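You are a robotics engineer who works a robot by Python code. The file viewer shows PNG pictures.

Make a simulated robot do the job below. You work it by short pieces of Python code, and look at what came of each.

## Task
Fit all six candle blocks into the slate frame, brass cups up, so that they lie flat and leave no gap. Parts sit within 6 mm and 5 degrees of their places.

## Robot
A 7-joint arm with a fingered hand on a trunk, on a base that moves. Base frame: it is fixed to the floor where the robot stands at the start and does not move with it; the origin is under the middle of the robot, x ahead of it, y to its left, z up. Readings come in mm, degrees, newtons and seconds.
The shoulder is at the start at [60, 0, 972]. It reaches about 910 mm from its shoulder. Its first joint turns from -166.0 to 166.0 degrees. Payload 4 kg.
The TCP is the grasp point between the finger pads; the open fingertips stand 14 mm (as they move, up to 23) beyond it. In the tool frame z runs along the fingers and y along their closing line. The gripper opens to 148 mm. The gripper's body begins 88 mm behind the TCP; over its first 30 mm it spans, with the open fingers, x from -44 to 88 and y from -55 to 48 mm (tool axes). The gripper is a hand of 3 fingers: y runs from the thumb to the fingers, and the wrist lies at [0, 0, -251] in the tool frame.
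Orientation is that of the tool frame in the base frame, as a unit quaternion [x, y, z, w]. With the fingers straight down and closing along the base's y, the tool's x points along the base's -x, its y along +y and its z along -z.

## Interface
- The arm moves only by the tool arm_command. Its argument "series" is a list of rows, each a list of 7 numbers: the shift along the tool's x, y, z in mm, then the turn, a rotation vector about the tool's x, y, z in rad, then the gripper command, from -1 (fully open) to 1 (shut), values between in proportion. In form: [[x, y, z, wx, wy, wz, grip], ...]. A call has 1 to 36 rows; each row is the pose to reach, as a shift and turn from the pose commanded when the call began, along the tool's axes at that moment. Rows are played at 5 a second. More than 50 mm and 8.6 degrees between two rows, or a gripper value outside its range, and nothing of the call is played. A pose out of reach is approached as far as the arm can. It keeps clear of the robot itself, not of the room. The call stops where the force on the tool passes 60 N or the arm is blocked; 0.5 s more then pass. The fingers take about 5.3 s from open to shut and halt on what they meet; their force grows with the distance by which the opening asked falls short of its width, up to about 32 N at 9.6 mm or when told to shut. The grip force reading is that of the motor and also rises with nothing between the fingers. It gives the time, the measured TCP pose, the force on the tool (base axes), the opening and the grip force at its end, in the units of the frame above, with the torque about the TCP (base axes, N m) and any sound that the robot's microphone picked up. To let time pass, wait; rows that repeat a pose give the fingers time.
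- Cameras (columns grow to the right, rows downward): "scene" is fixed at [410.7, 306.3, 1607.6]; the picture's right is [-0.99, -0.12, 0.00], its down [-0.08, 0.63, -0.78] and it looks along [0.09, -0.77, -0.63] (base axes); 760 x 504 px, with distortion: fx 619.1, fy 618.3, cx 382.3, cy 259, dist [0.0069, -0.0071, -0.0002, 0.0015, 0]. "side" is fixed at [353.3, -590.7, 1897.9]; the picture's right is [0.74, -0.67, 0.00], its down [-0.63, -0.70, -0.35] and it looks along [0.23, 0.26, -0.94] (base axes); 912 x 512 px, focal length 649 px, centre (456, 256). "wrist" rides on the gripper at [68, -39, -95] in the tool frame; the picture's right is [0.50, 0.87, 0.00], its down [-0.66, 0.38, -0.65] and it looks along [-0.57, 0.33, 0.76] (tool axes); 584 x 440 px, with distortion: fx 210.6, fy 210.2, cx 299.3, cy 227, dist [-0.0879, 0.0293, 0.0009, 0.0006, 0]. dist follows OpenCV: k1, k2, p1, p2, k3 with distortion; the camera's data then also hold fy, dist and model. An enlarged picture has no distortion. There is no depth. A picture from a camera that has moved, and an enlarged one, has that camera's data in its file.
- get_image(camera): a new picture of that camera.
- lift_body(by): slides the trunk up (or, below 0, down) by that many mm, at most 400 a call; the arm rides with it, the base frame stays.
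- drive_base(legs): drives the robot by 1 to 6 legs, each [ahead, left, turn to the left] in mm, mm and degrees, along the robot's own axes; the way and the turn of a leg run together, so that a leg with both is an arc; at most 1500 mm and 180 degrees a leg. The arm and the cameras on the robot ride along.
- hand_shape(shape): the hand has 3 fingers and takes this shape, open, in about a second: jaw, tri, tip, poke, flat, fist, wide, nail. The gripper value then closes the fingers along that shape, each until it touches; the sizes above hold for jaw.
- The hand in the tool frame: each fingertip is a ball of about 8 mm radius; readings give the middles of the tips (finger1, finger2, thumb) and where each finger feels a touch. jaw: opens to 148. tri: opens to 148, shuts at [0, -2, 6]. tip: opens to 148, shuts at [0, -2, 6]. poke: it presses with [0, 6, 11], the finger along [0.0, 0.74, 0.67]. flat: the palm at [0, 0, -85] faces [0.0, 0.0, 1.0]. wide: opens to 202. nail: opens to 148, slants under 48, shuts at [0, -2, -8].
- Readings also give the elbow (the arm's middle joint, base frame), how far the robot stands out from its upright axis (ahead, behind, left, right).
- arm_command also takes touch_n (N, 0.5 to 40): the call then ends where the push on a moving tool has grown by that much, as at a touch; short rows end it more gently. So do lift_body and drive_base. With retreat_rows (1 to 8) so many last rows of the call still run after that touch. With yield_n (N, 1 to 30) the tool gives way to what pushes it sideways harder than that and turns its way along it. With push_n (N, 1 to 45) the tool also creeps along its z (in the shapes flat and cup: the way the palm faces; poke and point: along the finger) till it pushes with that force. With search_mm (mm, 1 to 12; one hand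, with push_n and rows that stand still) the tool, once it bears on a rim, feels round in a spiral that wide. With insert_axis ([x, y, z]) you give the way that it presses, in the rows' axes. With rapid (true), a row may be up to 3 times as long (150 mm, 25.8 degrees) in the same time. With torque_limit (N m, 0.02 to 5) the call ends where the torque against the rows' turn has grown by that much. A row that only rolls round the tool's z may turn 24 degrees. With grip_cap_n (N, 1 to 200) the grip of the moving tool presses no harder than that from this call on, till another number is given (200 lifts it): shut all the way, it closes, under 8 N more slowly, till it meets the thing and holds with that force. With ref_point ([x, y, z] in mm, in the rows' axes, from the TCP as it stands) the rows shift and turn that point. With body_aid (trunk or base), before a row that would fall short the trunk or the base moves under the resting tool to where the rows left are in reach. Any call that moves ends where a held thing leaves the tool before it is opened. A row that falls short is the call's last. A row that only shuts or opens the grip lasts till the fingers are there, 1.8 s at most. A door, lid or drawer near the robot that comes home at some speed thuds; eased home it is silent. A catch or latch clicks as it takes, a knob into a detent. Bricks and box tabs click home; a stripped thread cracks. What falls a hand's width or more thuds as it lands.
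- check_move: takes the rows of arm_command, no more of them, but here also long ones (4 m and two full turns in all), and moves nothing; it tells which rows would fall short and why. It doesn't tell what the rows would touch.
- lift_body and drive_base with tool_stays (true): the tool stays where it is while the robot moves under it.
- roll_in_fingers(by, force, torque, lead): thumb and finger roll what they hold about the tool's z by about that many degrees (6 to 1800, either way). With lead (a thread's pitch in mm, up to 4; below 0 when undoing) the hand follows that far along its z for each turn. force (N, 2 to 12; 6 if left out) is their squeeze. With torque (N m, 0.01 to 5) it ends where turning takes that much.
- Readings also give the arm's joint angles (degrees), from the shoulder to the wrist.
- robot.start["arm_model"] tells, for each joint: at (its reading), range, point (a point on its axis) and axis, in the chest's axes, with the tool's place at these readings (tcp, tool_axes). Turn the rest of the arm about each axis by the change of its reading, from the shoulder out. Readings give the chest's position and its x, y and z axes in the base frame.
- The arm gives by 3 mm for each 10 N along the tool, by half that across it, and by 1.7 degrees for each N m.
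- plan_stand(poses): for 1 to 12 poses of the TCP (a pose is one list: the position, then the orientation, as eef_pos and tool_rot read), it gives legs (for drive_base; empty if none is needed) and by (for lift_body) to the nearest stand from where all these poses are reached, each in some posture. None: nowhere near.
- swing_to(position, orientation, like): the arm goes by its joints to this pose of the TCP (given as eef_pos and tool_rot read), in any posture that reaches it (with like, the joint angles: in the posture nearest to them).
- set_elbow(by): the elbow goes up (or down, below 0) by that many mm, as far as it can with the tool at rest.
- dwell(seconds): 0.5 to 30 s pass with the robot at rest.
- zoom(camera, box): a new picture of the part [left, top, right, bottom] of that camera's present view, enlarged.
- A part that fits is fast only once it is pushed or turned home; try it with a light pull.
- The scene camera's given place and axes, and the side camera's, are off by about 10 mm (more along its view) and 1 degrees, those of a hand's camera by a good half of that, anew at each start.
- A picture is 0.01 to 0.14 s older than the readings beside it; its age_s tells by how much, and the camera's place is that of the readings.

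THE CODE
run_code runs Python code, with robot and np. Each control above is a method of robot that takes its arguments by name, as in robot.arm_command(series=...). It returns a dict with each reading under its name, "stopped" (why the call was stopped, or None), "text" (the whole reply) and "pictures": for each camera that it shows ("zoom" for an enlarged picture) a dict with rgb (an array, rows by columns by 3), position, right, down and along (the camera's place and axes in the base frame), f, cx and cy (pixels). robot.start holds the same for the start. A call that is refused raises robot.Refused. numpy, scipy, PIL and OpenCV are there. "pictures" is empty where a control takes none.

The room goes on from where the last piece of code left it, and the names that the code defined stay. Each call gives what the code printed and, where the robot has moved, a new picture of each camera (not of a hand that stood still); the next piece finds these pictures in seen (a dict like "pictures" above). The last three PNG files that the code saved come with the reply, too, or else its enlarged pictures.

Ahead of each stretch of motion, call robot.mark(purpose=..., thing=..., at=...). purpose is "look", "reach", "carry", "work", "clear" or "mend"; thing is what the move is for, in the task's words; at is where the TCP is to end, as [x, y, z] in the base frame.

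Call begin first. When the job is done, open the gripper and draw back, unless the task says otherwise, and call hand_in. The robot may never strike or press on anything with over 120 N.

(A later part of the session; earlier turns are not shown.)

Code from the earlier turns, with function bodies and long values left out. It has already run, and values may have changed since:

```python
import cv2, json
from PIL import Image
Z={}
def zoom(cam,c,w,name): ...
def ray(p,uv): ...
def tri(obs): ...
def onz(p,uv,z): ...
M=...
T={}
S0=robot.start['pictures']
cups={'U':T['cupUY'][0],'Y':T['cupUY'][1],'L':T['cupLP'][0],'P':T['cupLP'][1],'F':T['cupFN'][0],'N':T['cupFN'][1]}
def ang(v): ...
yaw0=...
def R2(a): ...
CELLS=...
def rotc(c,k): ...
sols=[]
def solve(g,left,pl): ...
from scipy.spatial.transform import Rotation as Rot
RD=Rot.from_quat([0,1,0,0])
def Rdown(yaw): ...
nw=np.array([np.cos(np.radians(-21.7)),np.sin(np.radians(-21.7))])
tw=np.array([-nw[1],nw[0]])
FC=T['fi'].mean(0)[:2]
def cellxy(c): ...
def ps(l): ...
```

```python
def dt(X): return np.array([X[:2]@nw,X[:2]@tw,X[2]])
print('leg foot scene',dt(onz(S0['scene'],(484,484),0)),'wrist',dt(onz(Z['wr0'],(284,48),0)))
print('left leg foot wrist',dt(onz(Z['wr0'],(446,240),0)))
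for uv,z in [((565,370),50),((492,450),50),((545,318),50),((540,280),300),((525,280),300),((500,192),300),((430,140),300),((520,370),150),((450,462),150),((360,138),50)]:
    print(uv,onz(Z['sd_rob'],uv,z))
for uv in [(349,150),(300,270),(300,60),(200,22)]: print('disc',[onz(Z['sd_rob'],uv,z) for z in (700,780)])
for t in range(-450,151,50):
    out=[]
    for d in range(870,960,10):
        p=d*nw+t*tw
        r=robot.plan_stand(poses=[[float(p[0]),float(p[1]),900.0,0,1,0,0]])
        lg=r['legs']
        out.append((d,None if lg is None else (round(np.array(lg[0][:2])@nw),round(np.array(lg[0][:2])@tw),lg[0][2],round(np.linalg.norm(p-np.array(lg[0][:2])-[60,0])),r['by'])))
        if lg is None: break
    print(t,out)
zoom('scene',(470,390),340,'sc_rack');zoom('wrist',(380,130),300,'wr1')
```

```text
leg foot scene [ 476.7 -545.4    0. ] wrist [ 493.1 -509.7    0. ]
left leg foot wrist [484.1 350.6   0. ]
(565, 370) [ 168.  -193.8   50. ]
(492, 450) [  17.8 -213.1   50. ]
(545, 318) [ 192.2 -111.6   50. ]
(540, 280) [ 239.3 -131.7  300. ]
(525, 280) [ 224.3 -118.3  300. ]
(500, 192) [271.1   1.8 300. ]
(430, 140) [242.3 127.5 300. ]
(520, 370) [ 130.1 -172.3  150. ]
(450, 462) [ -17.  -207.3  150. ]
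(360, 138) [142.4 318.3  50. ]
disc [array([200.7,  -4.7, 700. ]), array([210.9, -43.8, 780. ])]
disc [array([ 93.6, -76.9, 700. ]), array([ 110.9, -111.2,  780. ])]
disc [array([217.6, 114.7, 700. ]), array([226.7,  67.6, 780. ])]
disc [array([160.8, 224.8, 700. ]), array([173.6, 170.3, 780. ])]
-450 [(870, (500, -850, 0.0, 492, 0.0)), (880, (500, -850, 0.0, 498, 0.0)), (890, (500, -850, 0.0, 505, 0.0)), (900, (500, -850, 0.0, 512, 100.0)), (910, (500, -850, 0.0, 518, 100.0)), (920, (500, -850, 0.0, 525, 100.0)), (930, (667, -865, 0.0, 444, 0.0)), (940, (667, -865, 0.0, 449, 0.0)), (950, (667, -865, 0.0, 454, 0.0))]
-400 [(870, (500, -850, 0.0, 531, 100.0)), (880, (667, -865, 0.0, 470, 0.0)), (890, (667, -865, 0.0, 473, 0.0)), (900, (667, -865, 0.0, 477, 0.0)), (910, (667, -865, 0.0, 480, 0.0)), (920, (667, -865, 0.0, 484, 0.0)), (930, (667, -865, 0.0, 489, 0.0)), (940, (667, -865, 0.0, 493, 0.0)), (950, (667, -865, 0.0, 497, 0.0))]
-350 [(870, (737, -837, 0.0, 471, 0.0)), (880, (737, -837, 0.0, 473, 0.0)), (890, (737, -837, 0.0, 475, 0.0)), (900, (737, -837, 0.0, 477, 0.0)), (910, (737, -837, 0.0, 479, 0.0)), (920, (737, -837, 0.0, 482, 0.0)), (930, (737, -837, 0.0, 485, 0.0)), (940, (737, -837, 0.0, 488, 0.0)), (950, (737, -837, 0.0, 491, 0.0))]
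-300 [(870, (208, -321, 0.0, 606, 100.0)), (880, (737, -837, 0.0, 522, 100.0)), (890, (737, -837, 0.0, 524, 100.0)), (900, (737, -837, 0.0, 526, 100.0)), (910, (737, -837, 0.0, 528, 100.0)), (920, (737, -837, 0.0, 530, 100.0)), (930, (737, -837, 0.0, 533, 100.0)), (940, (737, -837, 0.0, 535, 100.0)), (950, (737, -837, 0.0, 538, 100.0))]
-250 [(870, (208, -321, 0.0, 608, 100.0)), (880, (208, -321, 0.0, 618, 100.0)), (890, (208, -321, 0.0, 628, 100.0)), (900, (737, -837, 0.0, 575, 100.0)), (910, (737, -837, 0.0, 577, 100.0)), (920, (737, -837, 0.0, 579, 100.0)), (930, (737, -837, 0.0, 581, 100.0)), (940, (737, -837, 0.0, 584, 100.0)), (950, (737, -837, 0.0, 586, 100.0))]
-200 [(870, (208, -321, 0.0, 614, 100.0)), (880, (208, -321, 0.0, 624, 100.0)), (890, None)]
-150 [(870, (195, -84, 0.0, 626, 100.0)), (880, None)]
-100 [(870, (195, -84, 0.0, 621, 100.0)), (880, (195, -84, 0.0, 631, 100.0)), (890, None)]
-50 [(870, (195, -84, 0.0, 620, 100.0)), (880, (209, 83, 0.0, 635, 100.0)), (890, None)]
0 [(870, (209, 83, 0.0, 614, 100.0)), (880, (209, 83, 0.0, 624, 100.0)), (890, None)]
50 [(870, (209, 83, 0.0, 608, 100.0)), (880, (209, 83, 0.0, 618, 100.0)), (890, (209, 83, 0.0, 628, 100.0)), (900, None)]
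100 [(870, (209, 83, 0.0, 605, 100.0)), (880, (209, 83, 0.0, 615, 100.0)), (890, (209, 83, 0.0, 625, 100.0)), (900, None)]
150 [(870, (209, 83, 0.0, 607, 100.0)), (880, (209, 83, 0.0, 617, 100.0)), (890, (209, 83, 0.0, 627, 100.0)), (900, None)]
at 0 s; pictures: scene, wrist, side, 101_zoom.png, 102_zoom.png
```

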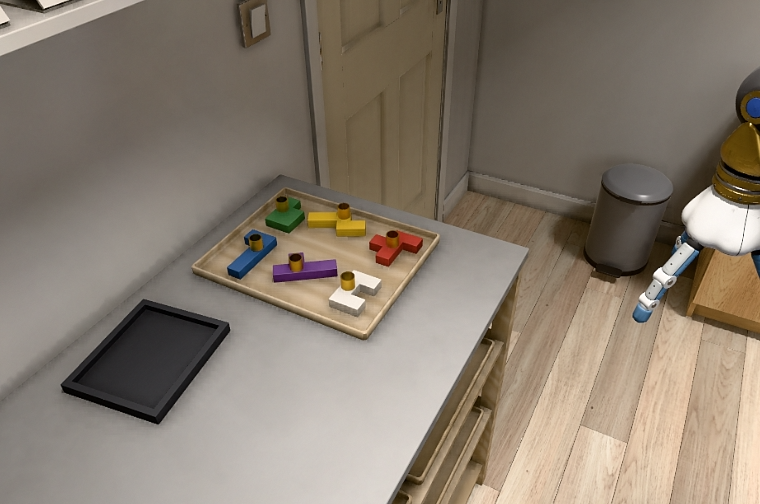

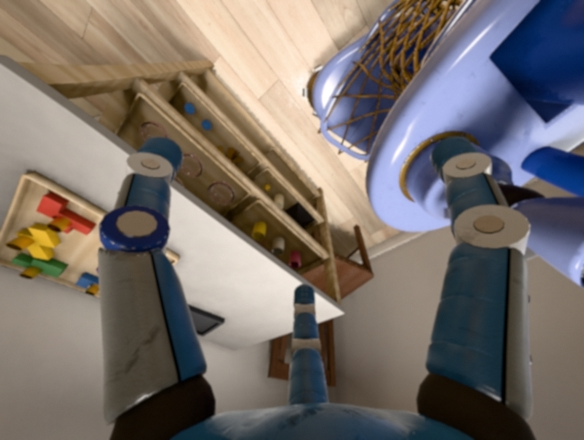

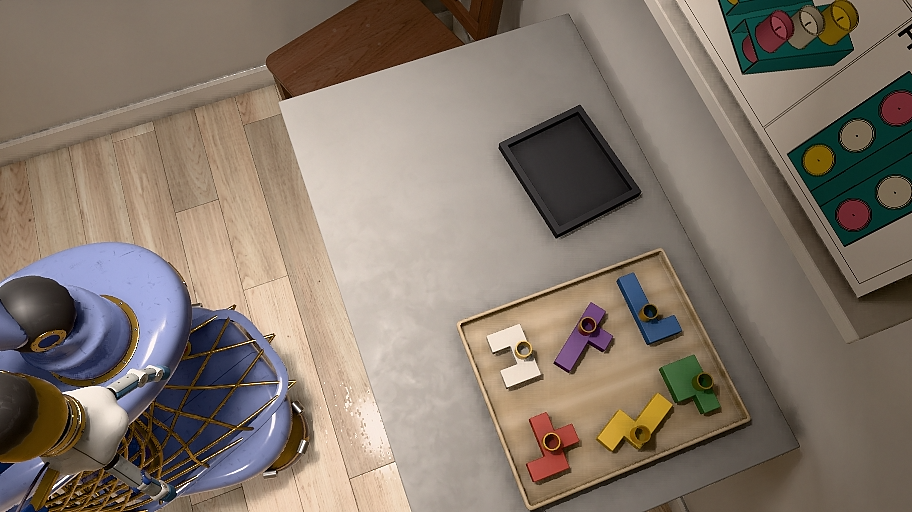

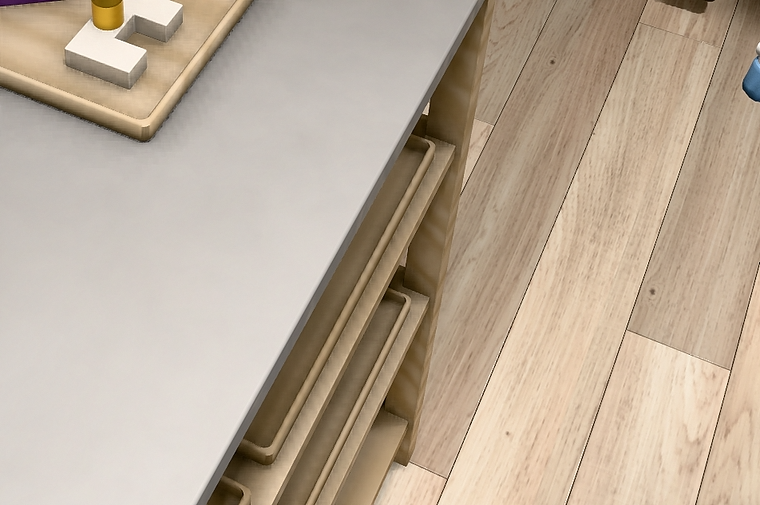

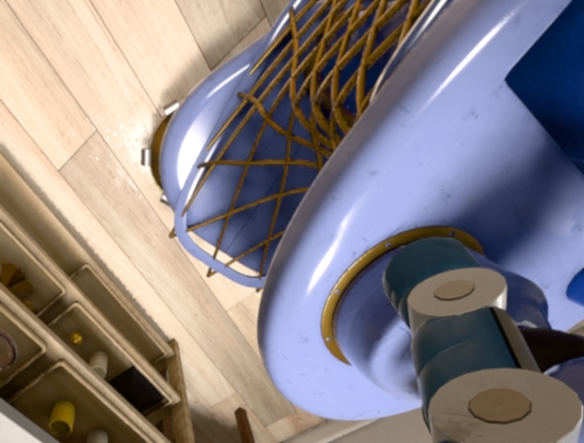

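```python
from scipy.optimize import least_squares
from scipy.ndimage import map_coordinates, gaussian_filter
CAL={'scene':np.zeros(6),'side':np.zeros(6),'wrist':np.zeros(6)}
def campose(p,cal=None):
    c=(cal or CAL)[p['cam']]
    if '_R' not in p:
        R=np.array([p['right'],p['down'],p['along']],float).T
        u,_,vt=np.linalg.svd(R);p['_R']=u@vt
    R=p['_R']
    return np.array(p['position'],float)+R@c[:3],R@cv2.Rodrigues(np.radians(c[3:6]))[0]
def proj(p,X,cal=None,depth=False):
    o,R=campose(p,cal);Y=(np.atleast_2d(X)-o)@R
    x=Y[:,0]/Y[:,2];y=Y[:,1]/Y[:,2]
    if p.get('dist') is not None:
        k1,k2,p1,p2,k3=p['dist'];r2=x*x+y*y;f=1+k1*r2+k2*r2**2
        x,y=x*f+2*p1*x*y+p2*(r2+2*x*x),y*f+p1*(r2+2*y*y)+2*p2*x*y
    uv=np.c_[p['f']*x+p['cx']-.5,p.get('fy',p['f'])*y+p['cy']-.5]
    return (uv,Y[:,2]) if depth else uv
def ray(p,uv):
    u,v=uv[0]+.5,uv[1]+.5
    x=(u-p['cx'])/p['f']; y=(v-p['cy'])/p.get('fy',p['f'])
    if p.get('dist') is not None:
        K=np.array([[p['f'],0,p['cx']],[0,p['fy'],p['cy']],[0,0,1]])
        x,y=cv2.undistortPoints(np.array([[[u,v]]],float),K,np.array(p['dist']))[0,0]
    o,R=campose(p);d=R@[x,y,1];return o,d/np.linalg.norm(d)
for k in S0: S0[k]['cam']=k
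def outline(cells):
    E={}
    for x,y in cells:
        for (dx,dy),a,b in[((0,-1),(-.5,-.5),(.5,-.5)),((1,0),(.5,-.5),(.5,.5)),((0,1),(.5,.5),(-.5,.5)),((-1,0),(-.5,.5),(-.5,-.5))]:
            if (x+dx,y+dy) not in cells: E[(x+a[0],y+a[1])]=((x+b[0],y+b[1]),(dx,dy))
    s=next(iter(E));v=s;V=[];Nn=[]
    while True:
        w,n=E[v];n2=E[w][1]
        if n2!=n: V.append(w);Nn.append(np.add(n,n2))
        v=w
        if v==s:break
    return np.array(V),np.array(Nn,float)
OUT={k:outline(c) for k,c in CELLS.items()}
G=dict(pitch=29.6,gap=.7,h=18.,cr=13.2,ch=24.,fx=74.8,fy=89.5,fw=11.4,fh=18.,fd=13.);RB=1.0
# piece frame: origin on block top under the cup centre
NC=48
def verts(k,g):
    if k=='fr':
        s=np.array([[1,1],[-1,1],[-1,-1],[1,-1.]]);i=s*[g['fx'],g['fy']];o=i+s*g['fw']
        f=lambda a,z:np.c_[a,np.full(4,z)]
        return np.r_[f(o,0),f(o,-g['fh']),f(i,0),f(i,-g['fd'])]
    V,Nn=OUT[k];q=V*g['pitch']-Nn*(g['gap']+RB);n=len(q)
    a=np.arange(NC)*2*np.pi/NC;c=g['cr']*np.c_[np.cos(a),np.sin(a)]
    return np.r_[np.c_[q,np.full(n,-RB)],np.c_[q,np.full(n,-g['h']+RB)],np.c_[c,np.full(NC,g['ch'])],np.c_[c,np.zeros(NC)]]
def place(pose,V): return V@cv2.Rodrigues(np.radians([0,0,pose[3]]).astype(float))[0].T@cv2.Rodrigues(np.radians([pose[4],pose[5],0.]))[0].T+pose[:3]
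def topo(k):
    if k=='fr':
        n=4;pr=[(0,4,0.)]
    else:
        n=len(OUT[k][0]);pr=[(0,n,RB),(2*n,NC,0.)]
    out=[]
    for b,m,r in pr:
        Ed=[];F=[list(range(b,b+m)),list(range(b+m,b+2*m))]
        for i in range(m):
            j=(i+1)%m;Ed+=[(b+i,b+j),(b+m+i,b+m+j),(b+i,b+m+i)];F.append([b+i,b+j,b+m+j,b+m+i])
        out.append((Ed,F,r))
    return out
def inpoly(P,poly):
    x,y=P[:,0:1],P[:,1:2];a=poly;b=np.roll(poly,-1,0)
    c=((a[:,1]>y)!=(b[:,1]>y))&(x<(b[:,0]-a[:,0])*(y-a[:,1])/(b[:,1]-a[:,1]+1e-12)+a[:,0])
    return c.sum(1)%2==1
def inany(P,uv,F):
    m=np.zeros(len(P),bool)
    for f in F: m|=inpoly(P,uv[f])
    return m
def colok(k,c):
    hsv=cv2.cvtColor(np.clip(c,0,255).astype(np.uint8)[None],cv2.COLOR_RGB2HSV)[0].astype(int);h,s,v=hsv.T
    return {'U':(s<75)&(v>80),'Y':(h>122)&(h<170)&(s>70),'L':(h>95)&(h<122)&(s>70),'P':(h>42)&(h<85)&(s>60),'F':((h<8)|(h>172))&(s>120),'N':(h>14)&(h<32)&(s>170),'cup':(h>8)&(h<36)&(s>120),'fr':(v<95)&(s<90)}[k]
def edgeobs(p,k,pose,rng=2.0,step=2.0,others=(),occ=None,thr=5):
    V=place(pose,verts(k,G));uv,dep=proj(p,V,depth=True)
    if dep.min()<20: return None
    if '_g' not in p: p['_g']=gaussian_filter(p['rgb'].astype(np.float32),(.8,.8,0))
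    H,W=p['rgb'].shape[:2];tp=topo(k);res=[]
    groups=[(Ed,F,r,'sil',gi) for gi,(Ed,F,r) in enumerate(tp)]
    if k=='fr':
        o=campose(p)[0];Ed=[]
        for i in range(4):
            j=(i+1)%4;mid=(V[8+i]+V[8+j])/2
            if (o-mid)@(pose[:3]-mid)>0.15*np.linalg.norm(o-mid)*80: Ed+=[(8+i,8+j),(12+i,12+j)]
        groups.append((Ed,None,0.,'in',0))
    for Ed,F,r,kind,gi in groups:
        I=[];J=[];S=[]
        for i,j in Ed:
            L=np.linalg.norm(V[i]-V[j]);n=max(1,int(L/step))
            s=(np.arange(n)+.5)/n
            if L>8: s=s[(s*L>1.5)&((1-s)*L>1.5)]
            if kind=='in': s=s[(s*L>14)&((1-s)*L>14)]
            I+=[i]*len(s);J+=[j]*len(s);S+=list(s)
        if not I: continue
        I,J,S=np.array(I),np.array(J),np.array(S)
        X=V[I]*(1-S[:,None])+V[J]*S[:,None];q,d=proj(p,X,depth=True);sc=p['f']/d
        t=proj(p,X+(V[J]-V[I])*1e-3)-q;t/=np.linalg.norm(t,axis=1)[:,None]+1e-12;n=np.c_[t[:,1],-t[:,0]]
        if kind=='sil':
            a=inany(q+n*.002,uv,F);b=inany(q-n*.002,uv,F);ok=a^b;n[a]*=-1
            ok&=~inany(q+n*((r+1.5)*sc)[:,None],uv,F)
        else:
            ok=np.ones(len(q),bool)
            up=proj(p,X+[0,0,1])-q;n*=np.sign((up*n).sum(1))[:,None];n[I>=12]*=-1
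        q=q+n*(r*sc)[:,None]
        if k!='fr' and gi==0:
            for e in(-1.5,1.5): ok&=~inany(q+n*(e*sc)[:,None],uv,tp[1][1])
        if k!='fr' and gi==1: ok&=~((I>=len(V)-NC)&(J>=len(V)-NC))
        for k2,p2 in others:
            u2=proj(p,place(p2,verts(k2,G)))
            for _,F2,_ in topo(k2):
                for e in(-2,2): ok&=~inany(q+n*(e*sc)[:,None],u2,F2)
        if occ is not None: ok&=~occ(p,X)
        ok&=(q[:,0]>6)&(q[:,0]<W-7)&(q[:,1]>6)&(q[:,1]<H-7)
        for m in np.where(ok)[0]:
            R_=max(rng*sc[m],2.);u=np.arange(-R_-3,R_+3.01,.5);pts=q[m]+u[:,None]*n[m]
            c=np.stack([map_coordinates(p['_g'][...,ch],[pts[:,1],pts[:,0]],order=1,mode='nearest') for ch in range(3)],1)
            gr=np.gradient(c,.5,axis=0)
            if k=='fr': gm=gr.sum(1)/1.7
            elif k=='U' and gi==0: gm=np.linalg.norm(gr,axis=1)
            else: gm=np.sqrt(((gr-gr.mean(1,keepdims=True))**2).sum(1)*4+.3*gr.mean(1)**2)
            good=np.roll(colok(k if gi==0 else 'cup',c),5)
            w=gm*good;w[:6]=0;w[-6:]=0;b=int(np.argmax(w))
            if w[b]<thr or gm[b]<gm[b-1] or gm[b]<gm[b+1]: continue
            off=.5*(gm[b-1]-gm[b+1])/(gm[b-1]-2*gm[b]+gm[b+1]-1e-9)
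            res.append([I[m],J[m],S[m],r,*(q[m]+n[m]*(u[b]+.5*off)),*n[m]])
    return np.array(res) if res else None
def edgeres(p,k,pose,ob,g=None,cal=None):
    V=place(pose,verts(k,g or G));I=ob[:,0].astype(int);J=ob[:,1].astype(int);S=ob[:,2:3]
    q,d=proj(p,V[I]*(1-S)+V[J]*S,cal,True)
    return ((q-ob[:,4:6])*ob[:,6:8]).sum(1)*d/p['f']+ob[:,3]   # mm
def draw(p,items,name,obs=(),pts=(),scale=1):
    im=cv2.resize(p['rgb'].copy(),None,fx=scale,fy=scale,interpolation=cv2.INTER_CUBIC)
    f=lambda q:tuple(int(v) for v in np.clip(((np.array(q)+.5)*scale-.5)*16,-1e6,1e6))
    for k,pose in items:
        V=place(pose,verts(k,G));uv=proj(p,V)
        loops=[range(0,4),range(8,12)] if k=='fr' else [range(len(OUT[k][0])),range(len(V)-2*NC,len(V)-NC)]
        for l in loops:
            l=list(l)
            for a,b in zip(l,l[1:]+l[:1]): cv2.line(im,f(uv[a]),f(uv[b]),(0,255,255),1,cv2.LINE_AA,4)
    for ob in obs:
        if ob is not None:
            for q in ob[:,4:6]: cv2.circle(im,f(q),20,(255,0,255),-1,cv2.LINE_AA,4)
    for X,r in pts:
        q,d=proj(p,X,depth=True);cv2.circle(im,f(q[0]),int(r*p['f']/d[0]*16*scale),(0,255,0),1,cv2.LINE_AA,4)
    Image.fromarray(im).save(name)
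# first: point-based adjustment
PO={k:np.array([*cups[k][:2],880.,yaw0[k],0,0]) for k in cups};PO['fr']=np.array([*FC,872.,-13.5,0,0])
names=list(PO)
PT=[]
for k in list(cups)+['fo','fi','fb']:
    a,b,l=M[k];kk=k if k in cups else 'fr'
    V=place(PO[kk],verts(kk,G))
    for X,(u,v) in zip(T[k],l):
        i=int(np.argmin(np.linalg.norm(V-X,axis=1)));PT+=[(Z[a],kk,i,u),(Z[b],kk,i,v)]
gk=list(G)
def pack(): return np.r_[CAL['scene'],CAL['side'],CAL['wrist'],[G[k] for k in gk],PO['U'][2],PO['fr'][2],np.concatenate([PO[k][[0,1,3]] for k in names])]
def unpack(x):
    cal={'scene':x[:6],'side':x[6:12],'wrist':x[12:18]};g=dict(zip(gk,x[18:28]))
    po={k:np.array([x[30+3*i],x[31+3*i],x[29] if k=='fr' else x[28],x[32+3*i],0,0]) for i,k in enumerate(names)}
    return cal,g,po
PRI=np.array([8,8,15,.7,.7,.7]*2+[4,4,7,.4,.4,.4])
G0=dict(G)
def f1(x):
    cal,g,po=unpack(x);r=[x[:18]/PRI,(x[18:28]-[G0[k] for k in gk])/5]
    W={k:place(po[k],verts(k,g)) for k in names}
    for p,k,i,uv in PT: r.append((proj(p,W[k][i],cal)[0]-uv)/2)
    return np.concatenate(r)
o=least_squares(f1,pack());CAL,G,PO=unpack(o.x)
np.set_printoptions(precision=2,suppress=True,linewidth=150)
print(CAL,G,PO,np.std(o.fun))
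zoom('side',(150,435),260,'sd_h0');zoom('scene',(690,270),200,'sc_h0');
```

```text
{'scene': array([-0.22, -0.4 , -0.17, -0.53, -0.11,  0.41]), 'side': array([-0.3 ,  0.14,  1.09, -0.44, -0.16, -0.16]), 'wrist': array([-0.,  0.,  0.,  0.,  0.,  0.])} {'pitch': np.float64(29.796936985335886), 'gap': np.float64(-0.2153964995510514), 'h': np.float64(18.0), 'cr': np.float64(13.2), 'ch': np.float64(24.0), 'fx': np.float64(75.0641175982079), 'fy': np.float64(90.18818760734898), 'fw': np.float64(11.538502793314608), 'fh': np.float64(18.523827632277214), 'fd': np.float64(13.0)} {'U': array([ 573.23, -500.56,  864.64,  -21.28,    0.  ,    0.  ]), 'Y': array([ 676.54, -540.76,  864.64,   14.89,    0.  ,    0.  ]), 'L': array([ 766.62, -591.53,  864.64,  -21.25,    0.  ,    0.  ]), 'P': array([ 747.7 , -722.82,  864.64,  -21.04,    0.  ,    0.  ]), 'F': array([ 507.39, -630.26,  864.64,  -21.12,    0.  ,    0.  ]), 'N': array([ 616.28, -712.48,  864.64,    7.13,    0.  ,    0.  ]), 'fr': array([ 868.43, -314.44,  858.93,  -13.4 ,    0.  ,    0.  ])} 0.41579036369549743
at 0 s; pictures: 104_zoom.png, 105_zoom.png
```

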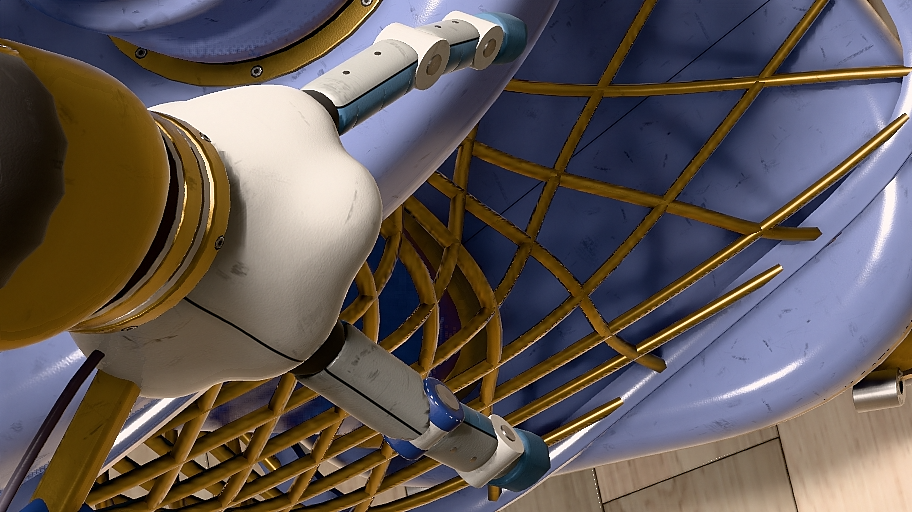

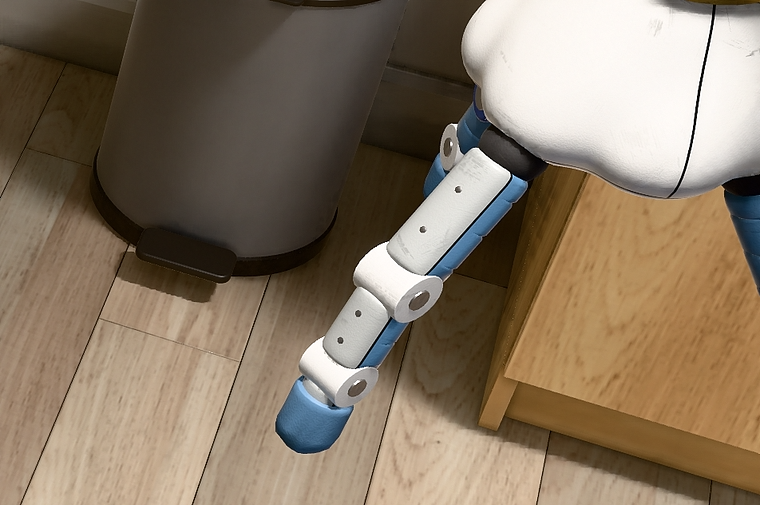

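```python
G['gap']=.5
def state(r): return np.array(r['eef_pos'],float),Rot.from_quat(r['tool_rot'])
def tipsW(r):
    p,R=state(r);return R.apply(np.array(r['fingertips']))+p
VIEWS=[(Z['sd_UY'],'UY'),(Z['sd_LP'],'LP'),(Z['sd_FN'],'FN'),(Z['sc_UY'],'UY'),(Z['sc_LP'],'LP'),(Z['sc_FN'],'FN'),(Z['sd_fr'],['fr']),(Z['sc_fr'],['fr'])]
TIPO=[]
def BA(rng,it=1):
    global CAL,G,PO,OB
    for _ in range(it):
        OB=[(p,k,edgeobs(p,k,PO[k],rng,occ=p.get('occ'))) for p,ks in VIEWS for k in ks];OB=[o for o in OB if o[2] is not None]
        def f(x):
            cal,g,po=unpack(x);r=[x[:18]/PRI,(x[18:28]-[G0[k] for k in gk])/5]
            for p,k,ob in OB: r.append(edgeres(p,k,po[k],ob,g,cal)/.5)
            for p,X,uv,sg in TIPO:
                q,d=proj(p,X,cal,True);r.append((q[0]-uv)*d[0]/p['f']/sg)
            return np.concatenate(r)
        o=least_squares(f,pack(),loss='soft_l1',f_scale=.7);CAL,G,PO=unpack(o.x)
    print(CAL,{k:round(float(v),2) for k,v in G.items()});[print(k,v) for k,v in PO.items()]
    print([(p['cam'],k,len(ob),round(float(np.median(abs(edgeres(p,k,PO[k],ob)))),2)) for p,k,ob in OB])
BA(2.5);BA(1.2)
tp=[(X,8) for X in tipsW(robot.start)]
def mosaic(fs,out):
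    ims=[Image.open(f) for f in fs];w=max(i.width for i in ims);h=max(i.height for i in ims)
    m=Image.new('RGB',(w*2,h*((len(ims)+1)//2)))
    for n,i in enumerate(ims): m.paste(i,(w*(n%2),h*(n//2)))
    m.save(out)
import os
os.makedirs('/tmp/o',exist_ok=True)
fs=[]
for n in['sd_UY','sc_FN','sd_fr','sc_fr']:
    draw(Z[n],PO.items(),f'/tmp/o/{n}.jpg',[ob for p,k,ob in OB if p is Z[n]]);fs.append(f'/tmp/o/{n}.jpg')
mosaic(fs,'a.png');fs=[]
Z['w']=S0['wrist']
for n in['sd_h0','sc_h0','wr0','w']:
    draw(Z[n],PO.items(),f'/tmp/o/{n}.jpg',pts=tp);fs.append(f'/tmp/o/{n}.jpg')
mosaic(fs,'b.png')
```

```text
{'scene': array([ -2.04, -21.47, 737.75,  -0.28,   0.04,   0.32]), 'side': array([-72.44,  -1.41, 766.72,  -0.54,  -0.27,  -0.16]), 'wrist': array([ 0., -0., -0.,  0.,  0., -0.])} {'pitch': 2.2, 'gap': -0.07, 'h': 2.28, 'cr': 0.92, 'ch': 1.35, 'fx': 5.56, 'fy': 6.69, 'fw': 0.86, 'fh': 1.34, 'fd': 0.84}
U [ 495.77 -334.59 1104.37  -21.65    0.      0.  ]
Y [ 503.38 -337.58 1104.37   15.09    0.      0.  ]
L [ 510.02 -341.26 1104.37  -20.89    0.      0.  ]
P [ 508.6  -351.03 1104.37  -21.78    0.      0.  ]
F [ 490.88 -344.19 1104.37  -20.38    0.      0.  ]
N [ 498.95 -350.3  1104.37    7.64    0.      0.  ]
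fr [ 517.5  -320.83 1103.5   -13.27    0.      0.  ]
[('side', 'U', 178, 0.1), ('side', 'Y', 213, 0.05), ('side', 'L', 190, 0.04), ('side', 'P', 162, 0.04), ('side', 'F', 205, 0.04), ('side', 'N', 203, 0.03), ('scene', 'U', 159, 0.02), ('scene', 'Y', 180, 0.02), ('scene', 'L', 201, 0.03), ('scene', 'P', 151, 0.02), ('scene', 'F', 172, 0.02), ('scene', 'N', 189, 0.03), ('side', 'fr', 445, 0.01), ('scene', 'fr', 560, 0.0)]
{'scene': array([ -2.05, -21.53, 789.01,   0.01,  -0.  ,  -0.  ]), 'side': array([-78.19,  -1.41, 821.54,   0.  ,   0.01,  -0.  ]), 'wrist': array([-0.,  0., -0.,  0.,  0., -0.])} {'pitch': 0.3, 'gap': -0.15, 'h': 0.92, 'cr': 0.12, 'ch': -0.17, 'fx': 74.71, 'fy': 74.88, 'fw': -73.88, 'fh': 0.24, 'fd': 13.0}
U [ 490.37 -322.22 1119.45  -20.07    0.      0.  ]
Y [ 491.37 -322.61 1119.45   17.26    0.      0.  ]
L [ 492.23 -323.09 1119.45  -17.65    0.      0.  ]
P [ 492.03 -324.34 1119.45  -17.73    0.      0.  ]
F [ 489.72 -323.44 1119.45  -17.73    0.      0.  ]
N [ 490.78 -324.28 1119.45    1.9     0.      0.  ]
fr [ 493.25 -320.43 1118.96  -13.41    0.      0.  ]
[('side', 'U', 39, 0.01), ('side', 'Y', 38, 0.0), ('side', 'L', 33, 0.01), ('side', 'P', 32, 0.01), ('side', 'F', 40, 0.01), ('side', 'N', 35, 0.02), ('scene', 'U', 35, 0.01), ('scene', 'Y', 36, 0.01), ('scene', 'L', 33, 0.02), ('scene', 'P', 34, 0.03), ('scene', 'F', 38, 0.04), ('scene', 'N', 40, 0.02), ('side', 'fr', 17, 0.0), ('scene', 'fr', 16, 0.01)]
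Traceback (most recent call last):
  File "code11", line 36, in <module>
    draw(Z[n],PO.items(),f'/tmp/o/{n}.jpg',pts=tp);fs.append(f'/tmp/o/{n}.jpg')
    ~~~~^^^^^^^^^^^^^^^^^^^^^^^^^^^^^^^^^^^^^^^^^^
  File "code10", line 146, in draw
    q,d=proj(p,X,depth=True);cv2.circle(im,f(q[0]),int(r*p['f']/d[0]*16*scale),(0,255,0),1,cv2.LINE_AA,4)
                             ~~~~~~~~~~^^^^^^^^^^^^^^^^^^^^^^^^^^^^^^^^^^^^^^^^^^^^^^^^^^^^^^^^^^^^^^^^^^
cv2.error: OpenCV(4.12.0) /io/opencv/modules/imgproc/src/drawing.cpp:1912: error: (-215:Assertion failed) radius >= 0 && thickness <= MAX_THICKNESS && 0 <= shift && shift <= XY_SHIFT in function 'circle'
at 0 s; pictures: a.png
```

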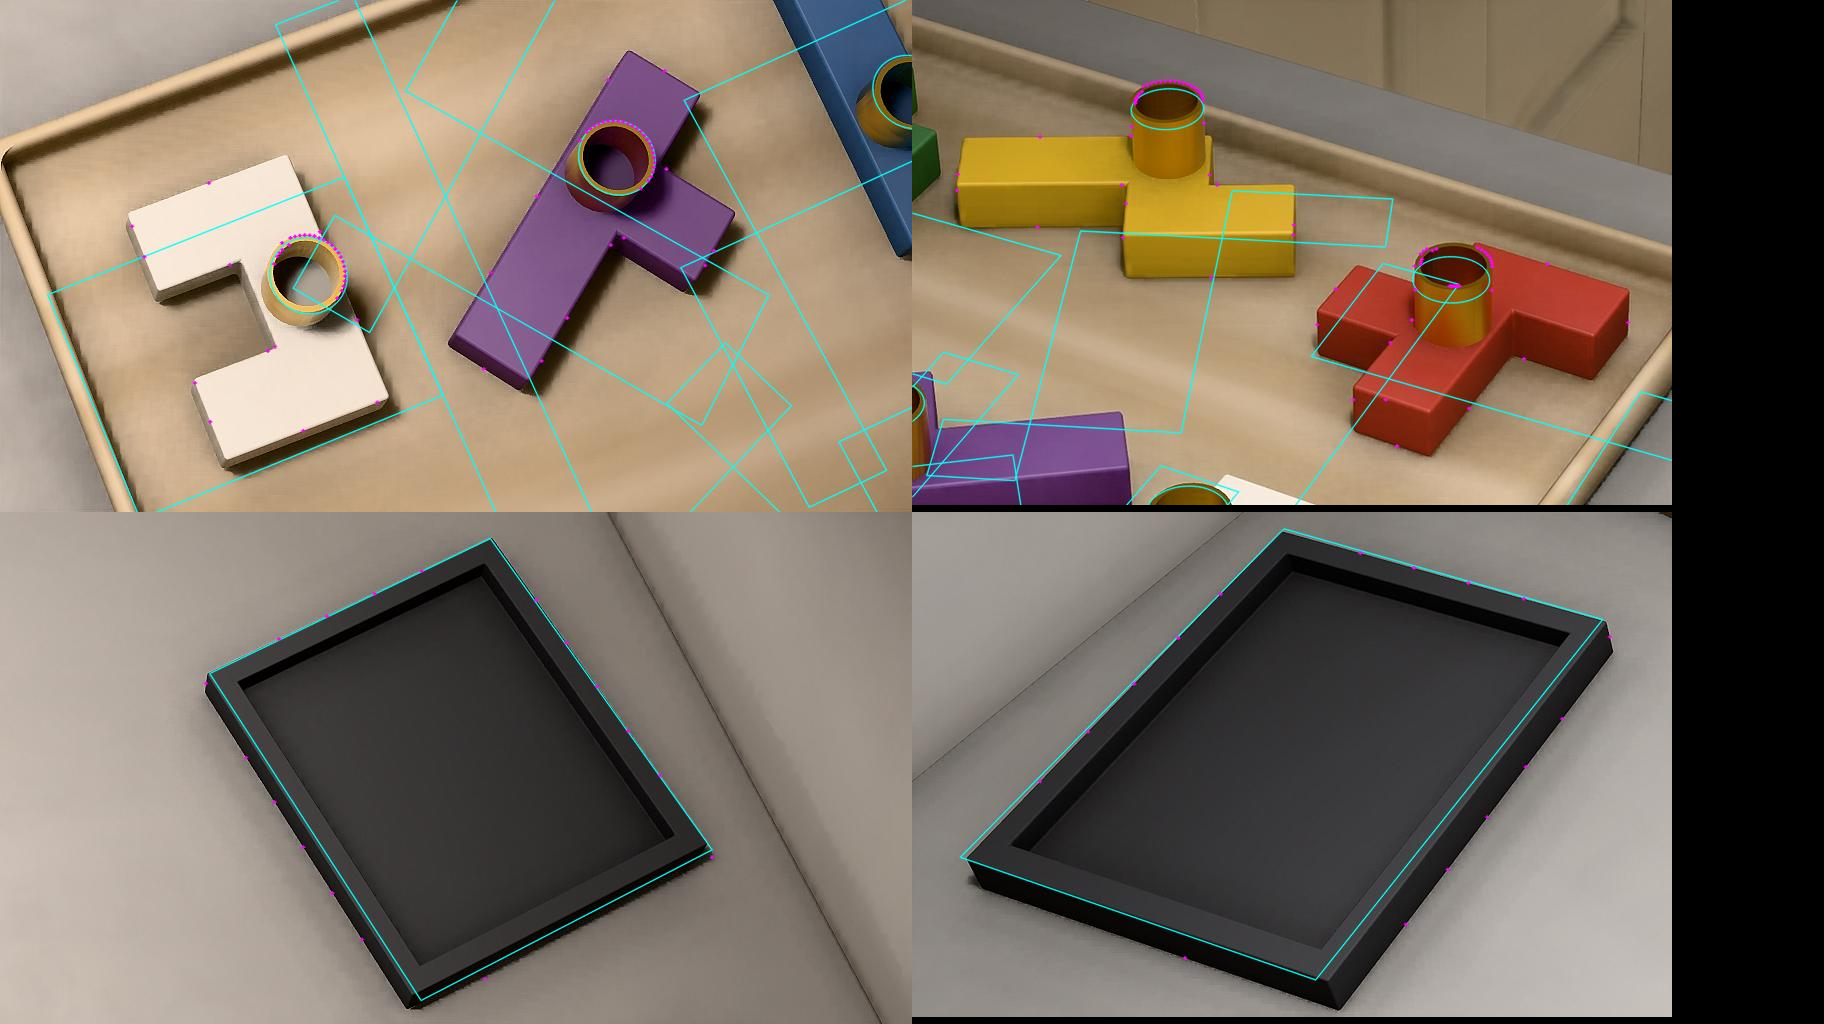

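```python
_eo=edgeobs
def edgeobs(p,k,pose,*a,**kw):
    ob=_eo(p,k,pose,*a,**kw)
    if ob is None: return None
    V=place(pose,verts(k,G));S=ob[:,2:3]
    q,d=proj(p,V[ob[:,0].astype(int)]*(1-S)+V[ob[:,1].astype(int)]*S,None,True)
    return np.c_[ob,d/p['f']]
def edgeres(p,k,pose,ob,g=None,cal=None):
    V=place(pose,verts(k,g or G));S=ob[:,2:3]
    q=proj(p,V[ob[:,0].astype(int)]*(1-S)+V[ob[:,1].astype(int)]*S,cal)
    return ((q-ob[:,4:6])*ob[:,6:8]).sum(1)*ob[:,8]+ob[:,3]
def rob(r,c=.3): return np.sign(r)*c*np.sqrt(np.log1p((r/c)**2))
CAL={k:np.zeros(6) for k in CAL};G=dict(G0)
PO={k:np.array([*cups[k][:2],880.,yaw0[k],0,0]) for k in cups};PO['fr']=np.array([*FC,872.,-13.5,0,0])
o=least_squares(f1,pack());CAL,G,PO=unpack(o.x);G['gap']=.5
def BA(rng,it=1):
    global CAL,G,PO,OB
    for _ in range(it):
        OB=[(p,k,edgeobs(p,k,PO[k],rng,occ=p.get('occ'))) for p,ks in VIEWS for k in ks];OB=[o for o in OB if o[2] is not None]
        def f(x):
            cal,g,po=unpack(x);r=[x[:18]/PRI,(x[18:28]-[G0[k] for k in gk])/5]
            for p,k,ob in OB: r.append(rob(edgeres(p,k,po[k],ob,g,cal))/p.get('sg',1.))
            for p,X,uv,sg in TIPO: r.append((proj(p,X,cal)[0]-uv)/sg)
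            return np.concatenate(r)
        o=least_squares(f,pack(),x_scale='jac');CAL,G,PO=unpack(o.x)
    print(CAL,{k:round(float(v),2) for k,v in G.items()});[print(k,v) for k,v in PO.items()]
    print([(p['cam'],k,len(ob),round(float(np.median(abs(edgeres(p,k,PO[k],ob)))),2)) for p,k,ob in OB])
BA(2.5);BA(1.2)
fs=[]
for n in['sd_UY','sc_FN','sd_fr','sc_fr']:
    draw(Z[n],PO.items(),f'/tmp/o/{n}.jpg',[ob for p,k,ob in OB if p is Z[n]]);fs.append(f'/tmp/o/{n}.jpg')
mosaic(fs,'a.png');fs=[]
for n in['sd_h0','sc_h0','wr0','w']:
    draw(Z[n],PO.items(),f'/tmp/o/{n}.jpg',pts=tp);fs.append(f'/tmp/o/{n}.jpg')
mosaic(fs,'b.png')
```

```text
{'scene': array([-1.87, -1.19, -1.17, -0.53, -0.28,  0.39]), 'side': array([-1.56,  1.41,  2.33, -0.27,  0.17, -0.34]), 'wrist': array([-0.,  0.,  0.,  0., -0.,  0.])} {'pitch': 29.94, 'gap': 0.61, 'h': 19.63, 'cr': 12.66, 'ch': 24.22, 'fx': 75.35, 'fy': 90.36, 'fw': 11.77, 'fh': 19.51, 'fd': 11.29}
U [ 579.12 -502.02  863.67  -20.99    0.      0.  ]
Y [ 682.81 -542.21  863.67   14.99    0.      0.  ]
L [ 773.28 -592.68  863.67  -21.01    0.      0.  ]
P [ 754.62 -724.58  863.67  -21.04    0.      0.  ]
F [ 513.18 -631.76  863.67  -21.03    0.      0.  ]
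N [ 622.77 -714.36  863.67    7.19    0.      0.  ]
fr [ 875.03 -315.09  858.56  -13.26    0.      0.  ]
[('side', 'U', 178, 0.24), ('side', 'Y', 213, 0.03), ('side', 'L', 190, 0.06), ('side', 'P', 162, 0.07), ('side', 'F', 205, 0.07), ('side', 'N', 203, 0.07), ('scene', 'U', 159, 0.08), ('scene', 'Y', 180, 0.06), ('scene', 'L', 201, 0.03), ('scene', 'P', 151, 0.06), ('scene', 'F', 172, 0.03), ('scene', 'N', 189, 0.06), ('side', 'fr', 445, 0.05), ('scene', 'fr', 560, 0.04)]
{'scene': array([-1.99, -1.26, -1.24, -0.53, -0.31,  0.39]), 'side': array([-1.67,  1.5 ,  2.49, -0.26,  0.22, -0.35]), 'wrist': array([ 0., -0., -0.,  0.,  0.,  0.])} {'pitch': 29.97, 'gap': 0.62, 'h': 19.63, 'cr': 12.68, 'ch': 24.26, 'fx': 75.4, 'fy': 90.39, 'fw': 11.77, 'fh': 19.61, 'fd': 11.28}
U [ 579.86 -502.42  863.17  -21.01    0.      0.  ]
Y [ 683.67 -542.63  863.17   14.99    0.      0.  ]
L [ 774.21 -593.15  863.17  -21.02    0.      0.  ]
P [ 755.59 -725.11  863.17  -21.01    0.      0.  ]
F [ 513.93 -632.2   863.17  -21.05    0.      0.  ]
N [ 623.6  -714.86  863.17    7.18    0.      0.  ]
fr [ 876.04 -315.39  858.08  -13.25    0.      0.  ]
[('side', 'U', 155, 0.06), ('side', 'Y', 210, 0.03), ('side', 'L', 168, 0.05), ('side', 'P', 163, 0.05), ('side', 'F', 213, 0.06), ('side', 'N', 207, 0.07), ('scene', 'U', 156, 0.08), ('scene', 'Y', 178, 0.06), ('scene', 'L', 201, 0.03), ('scene', 'P', 146, 0.06), ('scene', 'F', 175, 0.03), ('scene', 'N', 194, 0.06), ('side', 'fr', 446, 0.05), ('scene', 'fr', 560, 0.04)]
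at 0 s; pictures: a.png, b.png
```

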